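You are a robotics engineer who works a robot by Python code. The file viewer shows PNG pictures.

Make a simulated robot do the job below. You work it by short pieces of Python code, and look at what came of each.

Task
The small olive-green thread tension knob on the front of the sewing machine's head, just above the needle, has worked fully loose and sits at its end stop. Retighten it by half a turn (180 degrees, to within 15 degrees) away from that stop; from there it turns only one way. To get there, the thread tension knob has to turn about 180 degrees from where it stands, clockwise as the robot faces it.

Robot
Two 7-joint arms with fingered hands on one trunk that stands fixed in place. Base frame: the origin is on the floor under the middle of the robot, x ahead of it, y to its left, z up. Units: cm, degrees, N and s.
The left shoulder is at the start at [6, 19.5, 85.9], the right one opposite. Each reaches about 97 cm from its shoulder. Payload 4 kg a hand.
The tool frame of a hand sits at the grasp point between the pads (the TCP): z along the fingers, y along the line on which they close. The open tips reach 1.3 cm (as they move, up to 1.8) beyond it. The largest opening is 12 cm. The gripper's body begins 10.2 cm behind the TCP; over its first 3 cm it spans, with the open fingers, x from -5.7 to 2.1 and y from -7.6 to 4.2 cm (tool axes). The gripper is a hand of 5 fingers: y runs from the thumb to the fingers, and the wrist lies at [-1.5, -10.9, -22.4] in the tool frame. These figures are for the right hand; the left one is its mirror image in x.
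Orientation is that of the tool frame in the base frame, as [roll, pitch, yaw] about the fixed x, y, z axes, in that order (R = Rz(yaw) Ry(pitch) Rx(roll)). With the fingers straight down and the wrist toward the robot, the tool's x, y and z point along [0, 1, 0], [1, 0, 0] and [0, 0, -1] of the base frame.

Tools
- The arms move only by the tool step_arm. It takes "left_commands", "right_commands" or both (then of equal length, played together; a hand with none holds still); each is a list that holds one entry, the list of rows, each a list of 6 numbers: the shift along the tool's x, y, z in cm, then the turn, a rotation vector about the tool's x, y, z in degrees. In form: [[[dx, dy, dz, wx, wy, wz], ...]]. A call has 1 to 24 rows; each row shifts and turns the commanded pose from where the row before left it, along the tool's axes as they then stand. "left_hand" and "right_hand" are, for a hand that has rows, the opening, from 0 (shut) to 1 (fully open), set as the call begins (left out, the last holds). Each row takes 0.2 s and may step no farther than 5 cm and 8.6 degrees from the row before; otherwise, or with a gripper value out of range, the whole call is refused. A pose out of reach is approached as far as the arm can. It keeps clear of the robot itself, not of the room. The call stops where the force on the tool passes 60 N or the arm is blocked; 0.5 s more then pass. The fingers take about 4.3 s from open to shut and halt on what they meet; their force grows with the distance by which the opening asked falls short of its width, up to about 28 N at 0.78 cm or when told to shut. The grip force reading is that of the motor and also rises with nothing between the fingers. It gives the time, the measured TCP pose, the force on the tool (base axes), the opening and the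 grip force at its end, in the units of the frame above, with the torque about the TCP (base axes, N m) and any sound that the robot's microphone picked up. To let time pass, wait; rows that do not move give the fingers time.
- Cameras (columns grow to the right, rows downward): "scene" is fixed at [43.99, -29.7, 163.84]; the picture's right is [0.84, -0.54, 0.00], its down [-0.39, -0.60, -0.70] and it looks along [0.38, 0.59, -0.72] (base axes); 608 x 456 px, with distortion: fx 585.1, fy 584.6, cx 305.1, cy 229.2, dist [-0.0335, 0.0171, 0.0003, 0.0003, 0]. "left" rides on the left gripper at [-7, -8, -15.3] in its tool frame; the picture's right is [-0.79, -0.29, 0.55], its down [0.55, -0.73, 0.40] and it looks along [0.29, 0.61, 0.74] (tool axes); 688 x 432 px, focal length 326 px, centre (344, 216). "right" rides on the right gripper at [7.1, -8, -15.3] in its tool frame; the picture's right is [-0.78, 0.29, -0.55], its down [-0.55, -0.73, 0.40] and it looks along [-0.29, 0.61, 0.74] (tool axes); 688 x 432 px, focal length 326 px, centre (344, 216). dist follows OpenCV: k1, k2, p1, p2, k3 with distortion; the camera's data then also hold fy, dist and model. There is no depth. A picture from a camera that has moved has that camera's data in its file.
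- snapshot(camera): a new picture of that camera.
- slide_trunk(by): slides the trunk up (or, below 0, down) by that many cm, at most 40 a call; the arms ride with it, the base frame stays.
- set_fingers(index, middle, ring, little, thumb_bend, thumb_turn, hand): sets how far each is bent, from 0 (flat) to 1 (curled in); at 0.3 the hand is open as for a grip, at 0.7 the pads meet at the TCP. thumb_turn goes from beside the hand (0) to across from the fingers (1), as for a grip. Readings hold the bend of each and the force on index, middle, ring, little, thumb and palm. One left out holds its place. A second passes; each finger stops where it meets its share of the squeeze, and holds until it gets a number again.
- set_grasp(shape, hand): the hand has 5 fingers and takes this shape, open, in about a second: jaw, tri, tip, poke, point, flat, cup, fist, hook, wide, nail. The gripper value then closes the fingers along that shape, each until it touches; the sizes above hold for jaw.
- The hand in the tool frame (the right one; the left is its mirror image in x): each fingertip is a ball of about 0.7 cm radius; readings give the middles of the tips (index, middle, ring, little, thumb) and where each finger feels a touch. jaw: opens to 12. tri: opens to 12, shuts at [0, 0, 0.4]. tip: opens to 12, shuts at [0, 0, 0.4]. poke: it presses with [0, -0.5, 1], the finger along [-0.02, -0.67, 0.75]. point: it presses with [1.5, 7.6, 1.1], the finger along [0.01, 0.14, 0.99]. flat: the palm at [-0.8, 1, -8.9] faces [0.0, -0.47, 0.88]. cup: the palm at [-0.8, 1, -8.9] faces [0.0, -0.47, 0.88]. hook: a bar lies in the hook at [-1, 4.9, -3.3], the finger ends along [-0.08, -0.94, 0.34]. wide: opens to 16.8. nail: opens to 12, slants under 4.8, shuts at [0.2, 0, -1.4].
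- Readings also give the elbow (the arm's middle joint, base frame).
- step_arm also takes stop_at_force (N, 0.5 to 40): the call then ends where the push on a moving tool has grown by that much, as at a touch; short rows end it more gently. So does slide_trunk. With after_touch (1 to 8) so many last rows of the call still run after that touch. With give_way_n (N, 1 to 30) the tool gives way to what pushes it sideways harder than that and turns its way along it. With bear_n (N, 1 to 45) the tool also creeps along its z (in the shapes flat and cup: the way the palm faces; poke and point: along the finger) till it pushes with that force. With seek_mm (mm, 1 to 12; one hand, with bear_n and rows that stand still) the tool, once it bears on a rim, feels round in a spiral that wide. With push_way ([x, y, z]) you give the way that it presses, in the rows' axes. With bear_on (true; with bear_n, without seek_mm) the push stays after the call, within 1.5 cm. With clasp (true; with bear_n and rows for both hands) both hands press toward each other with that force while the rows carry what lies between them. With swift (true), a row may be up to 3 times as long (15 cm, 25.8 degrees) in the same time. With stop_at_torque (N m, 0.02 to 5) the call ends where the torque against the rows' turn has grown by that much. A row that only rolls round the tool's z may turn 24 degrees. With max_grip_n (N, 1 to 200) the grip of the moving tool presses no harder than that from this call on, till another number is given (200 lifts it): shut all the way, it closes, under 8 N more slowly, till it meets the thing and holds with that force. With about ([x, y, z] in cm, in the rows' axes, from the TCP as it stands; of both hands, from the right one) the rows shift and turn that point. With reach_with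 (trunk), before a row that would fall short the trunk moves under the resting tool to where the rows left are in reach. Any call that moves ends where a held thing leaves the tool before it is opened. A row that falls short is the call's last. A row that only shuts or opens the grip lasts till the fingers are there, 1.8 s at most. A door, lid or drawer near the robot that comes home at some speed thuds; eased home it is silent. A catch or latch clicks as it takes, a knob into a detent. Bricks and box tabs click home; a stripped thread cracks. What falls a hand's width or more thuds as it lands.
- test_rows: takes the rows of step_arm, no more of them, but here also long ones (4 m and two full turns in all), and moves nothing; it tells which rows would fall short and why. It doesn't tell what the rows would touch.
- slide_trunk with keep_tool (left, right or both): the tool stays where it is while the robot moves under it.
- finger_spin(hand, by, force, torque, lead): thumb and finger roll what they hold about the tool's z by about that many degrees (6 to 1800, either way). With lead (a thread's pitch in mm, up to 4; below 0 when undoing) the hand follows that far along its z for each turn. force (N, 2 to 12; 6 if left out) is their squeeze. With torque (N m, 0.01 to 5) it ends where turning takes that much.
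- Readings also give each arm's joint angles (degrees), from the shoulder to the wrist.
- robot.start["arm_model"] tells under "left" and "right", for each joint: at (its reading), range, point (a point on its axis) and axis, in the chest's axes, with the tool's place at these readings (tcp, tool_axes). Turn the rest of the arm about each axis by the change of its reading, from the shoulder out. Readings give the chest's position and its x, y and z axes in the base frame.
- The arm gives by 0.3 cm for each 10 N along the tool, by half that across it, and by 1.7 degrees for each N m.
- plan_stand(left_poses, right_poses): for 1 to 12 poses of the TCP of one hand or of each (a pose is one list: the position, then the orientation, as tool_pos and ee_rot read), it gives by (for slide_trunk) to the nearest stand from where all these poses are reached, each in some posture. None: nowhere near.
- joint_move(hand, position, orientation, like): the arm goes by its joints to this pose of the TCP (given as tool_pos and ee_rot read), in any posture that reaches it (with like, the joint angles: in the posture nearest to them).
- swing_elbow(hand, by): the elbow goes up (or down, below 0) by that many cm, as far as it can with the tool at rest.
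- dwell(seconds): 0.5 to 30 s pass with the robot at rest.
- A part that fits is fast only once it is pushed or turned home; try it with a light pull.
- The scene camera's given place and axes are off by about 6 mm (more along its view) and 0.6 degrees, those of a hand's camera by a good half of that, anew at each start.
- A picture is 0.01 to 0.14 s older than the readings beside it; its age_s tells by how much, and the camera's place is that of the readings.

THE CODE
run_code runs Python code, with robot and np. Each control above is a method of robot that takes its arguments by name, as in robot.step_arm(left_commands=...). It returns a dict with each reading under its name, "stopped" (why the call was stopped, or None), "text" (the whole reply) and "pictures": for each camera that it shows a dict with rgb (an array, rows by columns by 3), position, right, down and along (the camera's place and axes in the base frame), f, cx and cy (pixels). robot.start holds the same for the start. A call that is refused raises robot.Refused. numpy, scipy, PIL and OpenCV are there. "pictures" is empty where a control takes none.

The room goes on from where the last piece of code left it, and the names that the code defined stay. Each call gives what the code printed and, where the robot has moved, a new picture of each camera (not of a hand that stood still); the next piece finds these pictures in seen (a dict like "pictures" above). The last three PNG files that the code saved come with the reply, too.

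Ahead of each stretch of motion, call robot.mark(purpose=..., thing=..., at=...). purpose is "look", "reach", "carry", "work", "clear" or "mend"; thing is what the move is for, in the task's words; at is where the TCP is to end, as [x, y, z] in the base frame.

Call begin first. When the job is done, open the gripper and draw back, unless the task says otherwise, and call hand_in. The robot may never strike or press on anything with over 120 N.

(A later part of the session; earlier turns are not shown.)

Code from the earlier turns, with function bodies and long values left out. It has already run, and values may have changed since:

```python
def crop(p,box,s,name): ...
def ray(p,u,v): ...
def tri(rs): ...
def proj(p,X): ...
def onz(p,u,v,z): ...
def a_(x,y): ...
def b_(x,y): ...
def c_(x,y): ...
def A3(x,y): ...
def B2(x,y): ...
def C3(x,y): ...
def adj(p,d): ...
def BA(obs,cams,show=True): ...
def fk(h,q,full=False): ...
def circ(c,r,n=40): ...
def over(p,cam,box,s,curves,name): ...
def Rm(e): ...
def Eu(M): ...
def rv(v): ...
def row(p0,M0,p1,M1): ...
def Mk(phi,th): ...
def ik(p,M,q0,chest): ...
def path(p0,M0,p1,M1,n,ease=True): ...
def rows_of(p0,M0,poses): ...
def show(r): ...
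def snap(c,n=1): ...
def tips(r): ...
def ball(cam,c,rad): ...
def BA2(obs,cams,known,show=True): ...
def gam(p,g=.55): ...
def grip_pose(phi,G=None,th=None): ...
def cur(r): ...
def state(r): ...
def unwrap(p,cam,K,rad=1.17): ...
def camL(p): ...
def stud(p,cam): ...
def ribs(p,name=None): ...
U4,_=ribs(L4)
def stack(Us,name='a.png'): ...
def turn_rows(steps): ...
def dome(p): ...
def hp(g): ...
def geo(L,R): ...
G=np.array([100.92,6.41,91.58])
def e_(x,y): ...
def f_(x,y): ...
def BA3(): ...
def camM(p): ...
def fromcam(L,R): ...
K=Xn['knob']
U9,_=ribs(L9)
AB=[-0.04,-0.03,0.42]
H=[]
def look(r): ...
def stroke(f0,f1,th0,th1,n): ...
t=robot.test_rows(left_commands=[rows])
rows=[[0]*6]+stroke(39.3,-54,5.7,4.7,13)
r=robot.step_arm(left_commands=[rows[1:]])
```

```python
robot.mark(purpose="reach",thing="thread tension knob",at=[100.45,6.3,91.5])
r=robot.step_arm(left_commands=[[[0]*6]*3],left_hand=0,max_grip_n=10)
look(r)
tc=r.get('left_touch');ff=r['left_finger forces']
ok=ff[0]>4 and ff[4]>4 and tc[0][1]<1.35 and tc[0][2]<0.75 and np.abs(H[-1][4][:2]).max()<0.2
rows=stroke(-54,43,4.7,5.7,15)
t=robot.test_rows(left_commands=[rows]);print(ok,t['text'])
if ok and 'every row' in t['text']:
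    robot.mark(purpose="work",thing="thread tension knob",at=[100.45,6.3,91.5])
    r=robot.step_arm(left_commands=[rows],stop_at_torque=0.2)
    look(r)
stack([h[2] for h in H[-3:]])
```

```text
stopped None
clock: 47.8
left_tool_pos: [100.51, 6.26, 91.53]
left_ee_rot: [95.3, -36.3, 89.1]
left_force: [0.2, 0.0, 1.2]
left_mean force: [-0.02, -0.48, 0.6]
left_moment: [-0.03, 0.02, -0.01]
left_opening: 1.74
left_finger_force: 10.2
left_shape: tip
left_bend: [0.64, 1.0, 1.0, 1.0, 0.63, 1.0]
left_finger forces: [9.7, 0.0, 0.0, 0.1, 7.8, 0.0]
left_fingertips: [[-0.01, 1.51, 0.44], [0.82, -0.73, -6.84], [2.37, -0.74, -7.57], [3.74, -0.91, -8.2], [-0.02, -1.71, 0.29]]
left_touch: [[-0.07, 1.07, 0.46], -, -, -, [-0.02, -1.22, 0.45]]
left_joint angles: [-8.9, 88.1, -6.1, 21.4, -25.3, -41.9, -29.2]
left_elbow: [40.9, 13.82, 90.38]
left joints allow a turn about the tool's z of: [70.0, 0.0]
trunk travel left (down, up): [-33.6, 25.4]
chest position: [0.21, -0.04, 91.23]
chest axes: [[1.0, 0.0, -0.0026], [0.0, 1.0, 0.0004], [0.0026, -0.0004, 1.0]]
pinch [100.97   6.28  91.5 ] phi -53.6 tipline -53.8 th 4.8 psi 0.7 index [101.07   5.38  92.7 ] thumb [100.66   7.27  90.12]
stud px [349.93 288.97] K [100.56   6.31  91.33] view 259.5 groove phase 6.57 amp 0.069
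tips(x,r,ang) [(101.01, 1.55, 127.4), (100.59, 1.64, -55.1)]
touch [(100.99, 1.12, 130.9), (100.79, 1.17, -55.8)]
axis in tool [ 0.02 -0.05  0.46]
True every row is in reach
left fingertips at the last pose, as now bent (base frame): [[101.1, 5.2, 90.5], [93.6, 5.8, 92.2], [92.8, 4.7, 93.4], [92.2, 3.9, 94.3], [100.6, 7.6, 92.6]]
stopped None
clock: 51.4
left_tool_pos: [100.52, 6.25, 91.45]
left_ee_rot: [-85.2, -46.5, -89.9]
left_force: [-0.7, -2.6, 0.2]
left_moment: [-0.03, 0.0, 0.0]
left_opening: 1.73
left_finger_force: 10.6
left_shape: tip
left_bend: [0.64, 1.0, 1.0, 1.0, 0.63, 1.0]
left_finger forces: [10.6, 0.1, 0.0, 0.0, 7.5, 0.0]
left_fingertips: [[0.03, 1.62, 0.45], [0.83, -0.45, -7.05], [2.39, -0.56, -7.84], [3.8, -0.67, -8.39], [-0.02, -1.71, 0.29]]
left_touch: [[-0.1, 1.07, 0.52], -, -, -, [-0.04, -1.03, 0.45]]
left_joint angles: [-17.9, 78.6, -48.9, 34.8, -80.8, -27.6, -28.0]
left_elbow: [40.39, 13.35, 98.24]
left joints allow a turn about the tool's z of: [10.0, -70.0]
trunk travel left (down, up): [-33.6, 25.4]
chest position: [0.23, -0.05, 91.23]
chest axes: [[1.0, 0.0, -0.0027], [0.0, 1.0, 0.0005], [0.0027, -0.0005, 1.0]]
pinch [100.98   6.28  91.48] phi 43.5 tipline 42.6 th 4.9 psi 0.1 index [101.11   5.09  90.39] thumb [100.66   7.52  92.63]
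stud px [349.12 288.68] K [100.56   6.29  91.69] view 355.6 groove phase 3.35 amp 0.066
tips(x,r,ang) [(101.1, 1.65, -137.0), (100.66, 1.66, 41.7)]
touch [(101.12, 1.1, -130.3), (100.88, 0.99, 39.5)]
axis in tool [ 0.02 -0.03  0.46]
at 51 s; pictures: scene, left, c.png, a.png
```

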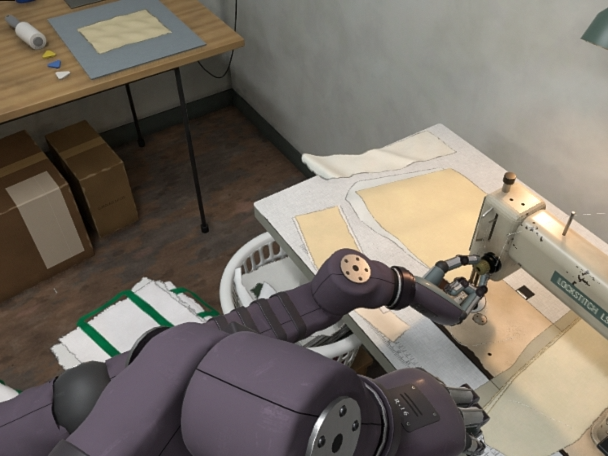

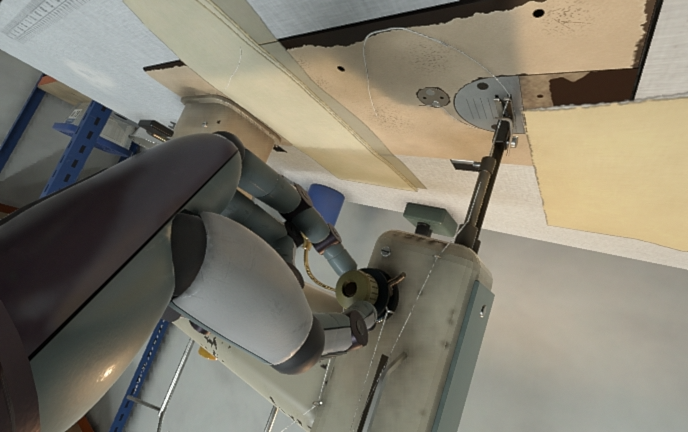

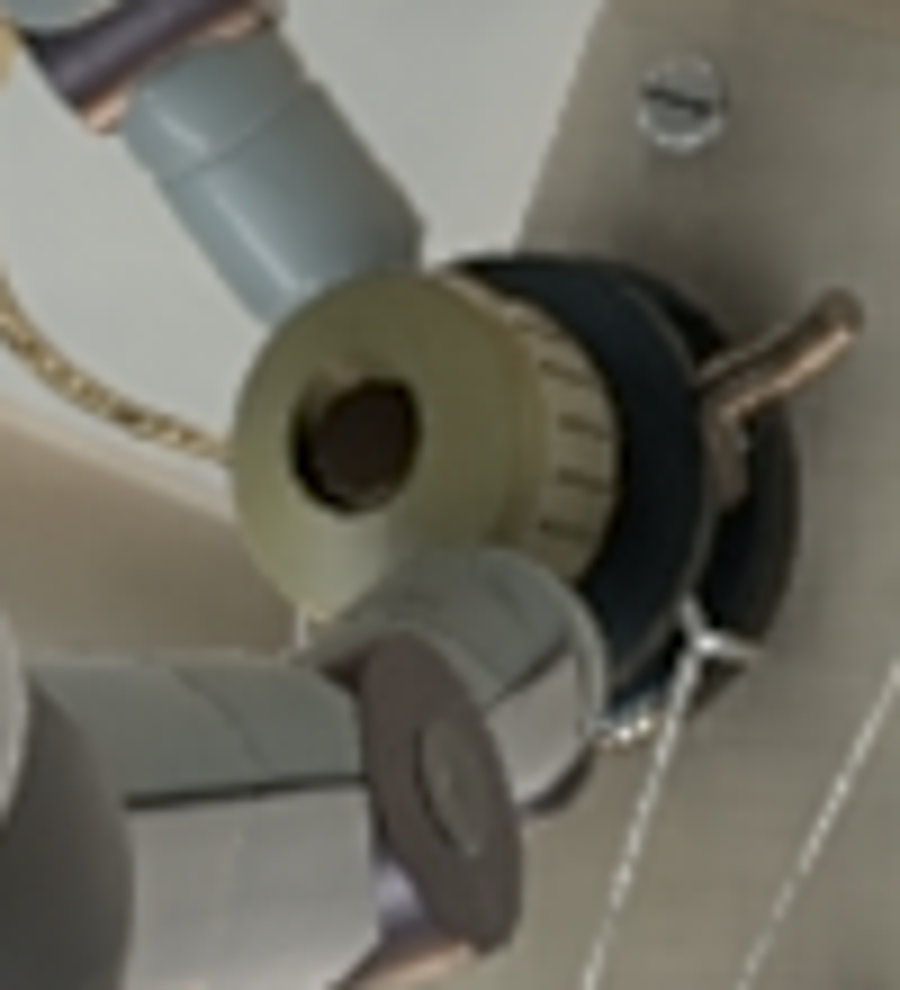

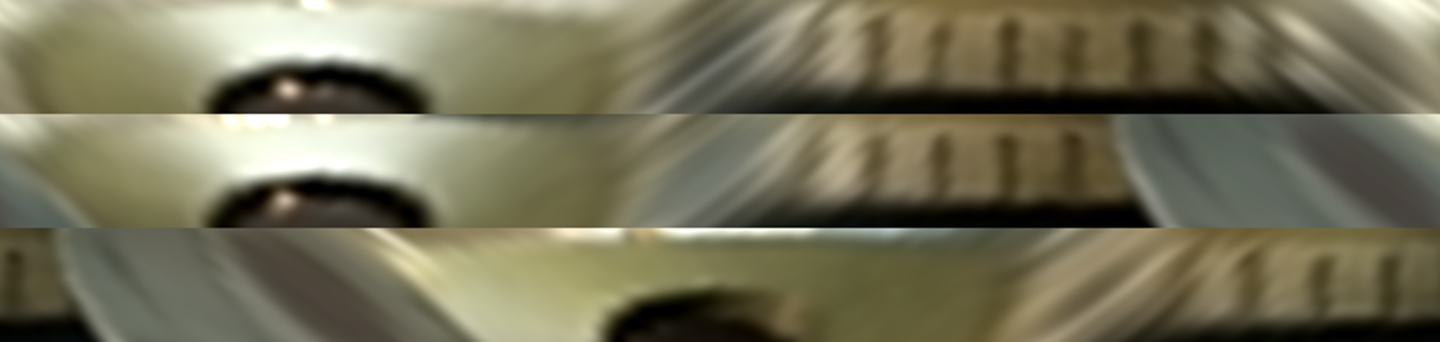

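```python
robot.mark(purpose="clear",thing="thread tension knob",at=[84,8,94])
r=robot.step_arm(left_commands=[[[0]*6]],left_hand=0.33)
look(r)
pc,Mc=cur(r)
r=robot.step_arm(left_commands=[rows_of(pc,Mc,path(pc,Mc,[84,8,94],Mc,12))],left_hand=0.8)
show(r)
LF=snap('left',8);u=proj(camL(LF),K).astype(int);crop(gam(LF,.7),(u[0]-30,u[1]-30,u[0]+40,u[1]+30),12,'b.png')
stack([h[2] for h in H[-2:]])
```

```text
stopped None
clock: 52.9
left_tool_pos: [100.54, 6.31, 91.53]
left_ee_rot: [-85.0, -46.7, -89.9]
left_force: [-0.1, 0.3, 0.4]
left_mean force: [-0.6, -0.51, -0.83]
left_moment: [0.01, 0.04, 0.03]
left_opening: 4.06
left_finger_force: 0.1
left_shape: tip
left_bend: [0.56, 0.93, 0.95, 0.96, 0.56, 1.0]
left_finger forces: [0.1, 0.0, 0.1, 0.0, 0.0, 0.1]
left_fingertips: [[0.07, 2.63, 0.54], [0.94, -0.71, -5.52], [2.46, -1.03, -6.64], [3.7, -1.13, -7.37], [-0.04, -2.82, 0.35]]
left_joint angles: [-17.9, 78.7, -49.0, 34.6, -80.8, -27.6, -27.8]
left_elbow: [39.92, 13.55, 98.38]
left joints allow a turn about the tool's z of: [10.0, -70.0]
trunk travel left (down, up): [-33.6, 25.4]
chest position: [0.22, -0.04, 91.23]
chest axes: [[1.0, 0.0, -0.0027], [0.0, 1.0, 0.0003], [0.0027, -0.0003, 1.0]]
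pinch [101.     6.34  91.56] phi 43.3 tipline 42.1 th 5.1 psi 0.1 index [101.31   4.39  89.82] thumb [100.64   8.4   93.45]
stud px [348.33 286.75] K [100.56   6.26  91.68] view 356.0 groove phase 3.39 amp 0.101
tips(x,r,ang) [(101.3, 2.53, -138.0), (100.64, 2.88, 42.0)]
axis in tool [0.02 0.08 0.45]
stopped None
clock: 55.8
left_tool_pos: [83.86, 8.17, 93.97]
left_ee_rot: [-84.9, -46.7, -90.1]
left_force: [0.5, -0.3, -0.3]
left_moment: [0.03, 0.04, -0.02]
left_opening: 9.6
left_finger_force: 0.1
left_shape: tip
left_bend: [0.38, 0.93, 0.95, 0.96, 0.38, 0.99]
left_finger forces: [0.0, 0.0, 0.1, 0.0, 0.0, 0.0]
left_fingertips: [[0.05, 5.38, 0.39], [0.94, -0.71, -5.52], [2.46, -1.03, -6.64], [3.71, -1.12, -7.3], [0.0, -5.52, 0.44]]
left_joint angles: [-49.6, 54.7, -55.9, 97.7, -42.0, -36.0, -76.2]
left_elbow: [27.78, 6.2, 116.1]
left joints allow a turn about the tool's z of: [300.0, -360.0]
trunk travel left (down, up): [-33.6, 25.4]
chest position: [0.16, -0.06, 91.31]
chest axes: [[1.0, 0.0, -0.0021], [0.0, 1.0, 0.0004], [0.0021, -0.0004, 1.0]]
at 56 s; pictures: scene, left, c.png, b.png, a.png
```

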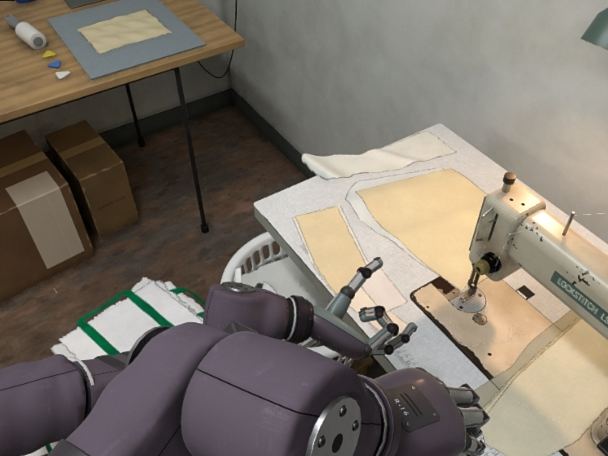

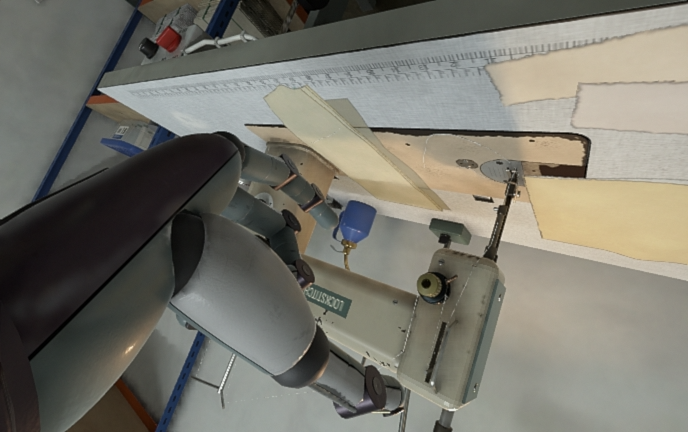

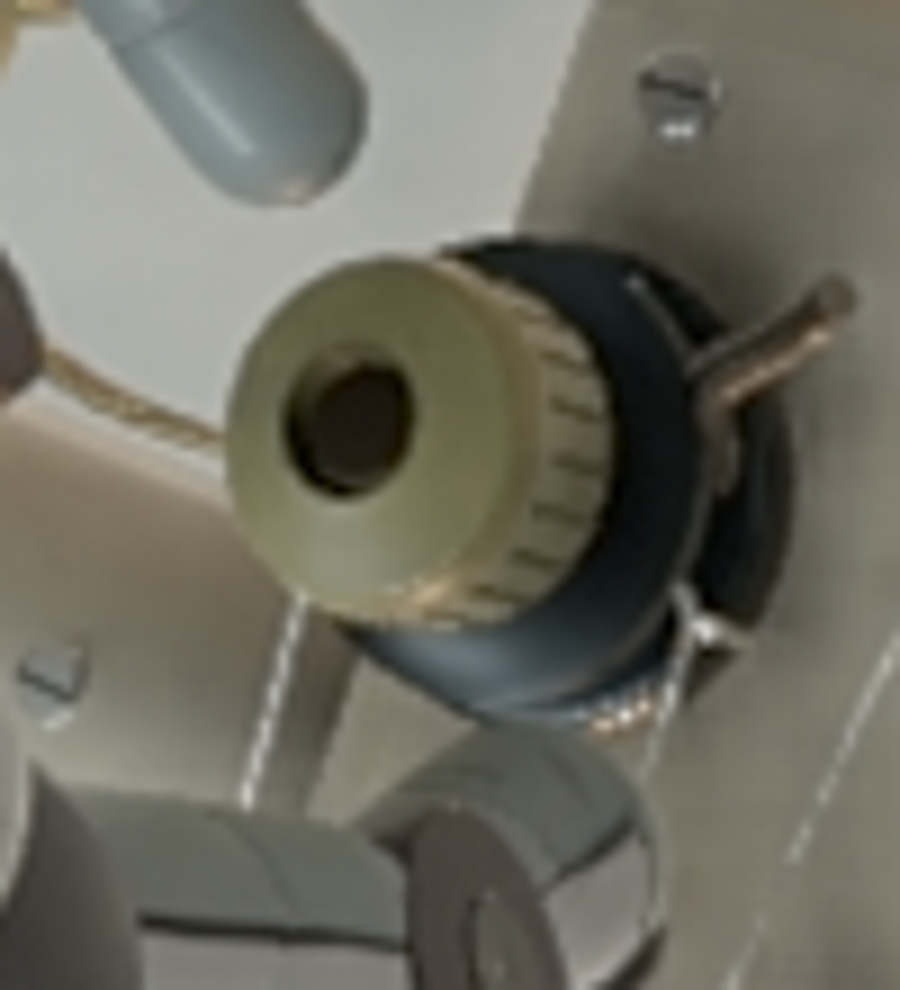

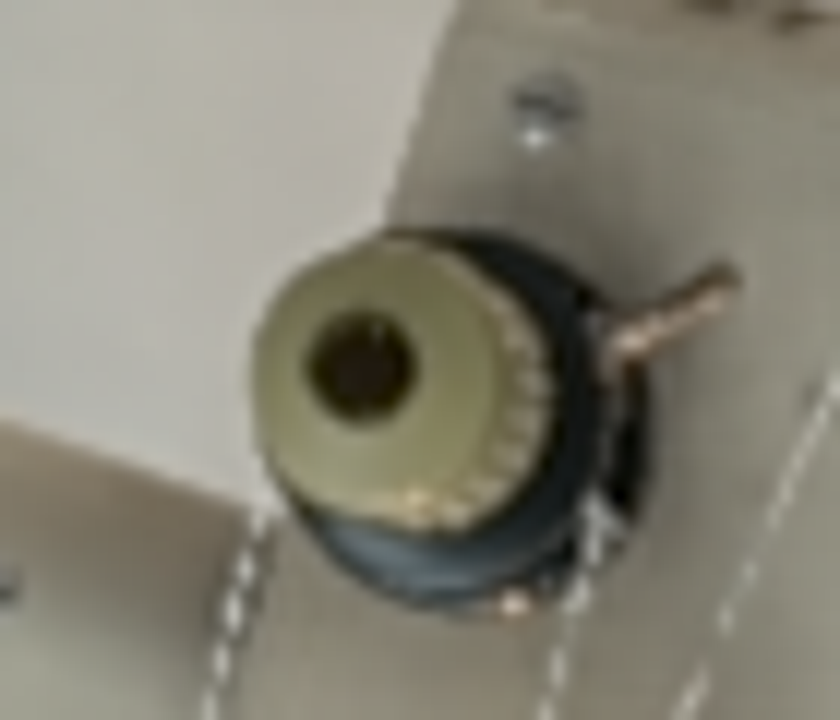

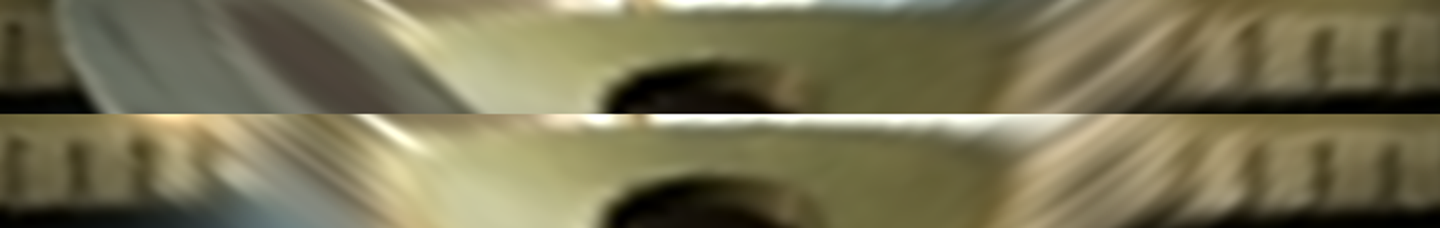

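Request:
hand_in()

```text
Handed in.
```

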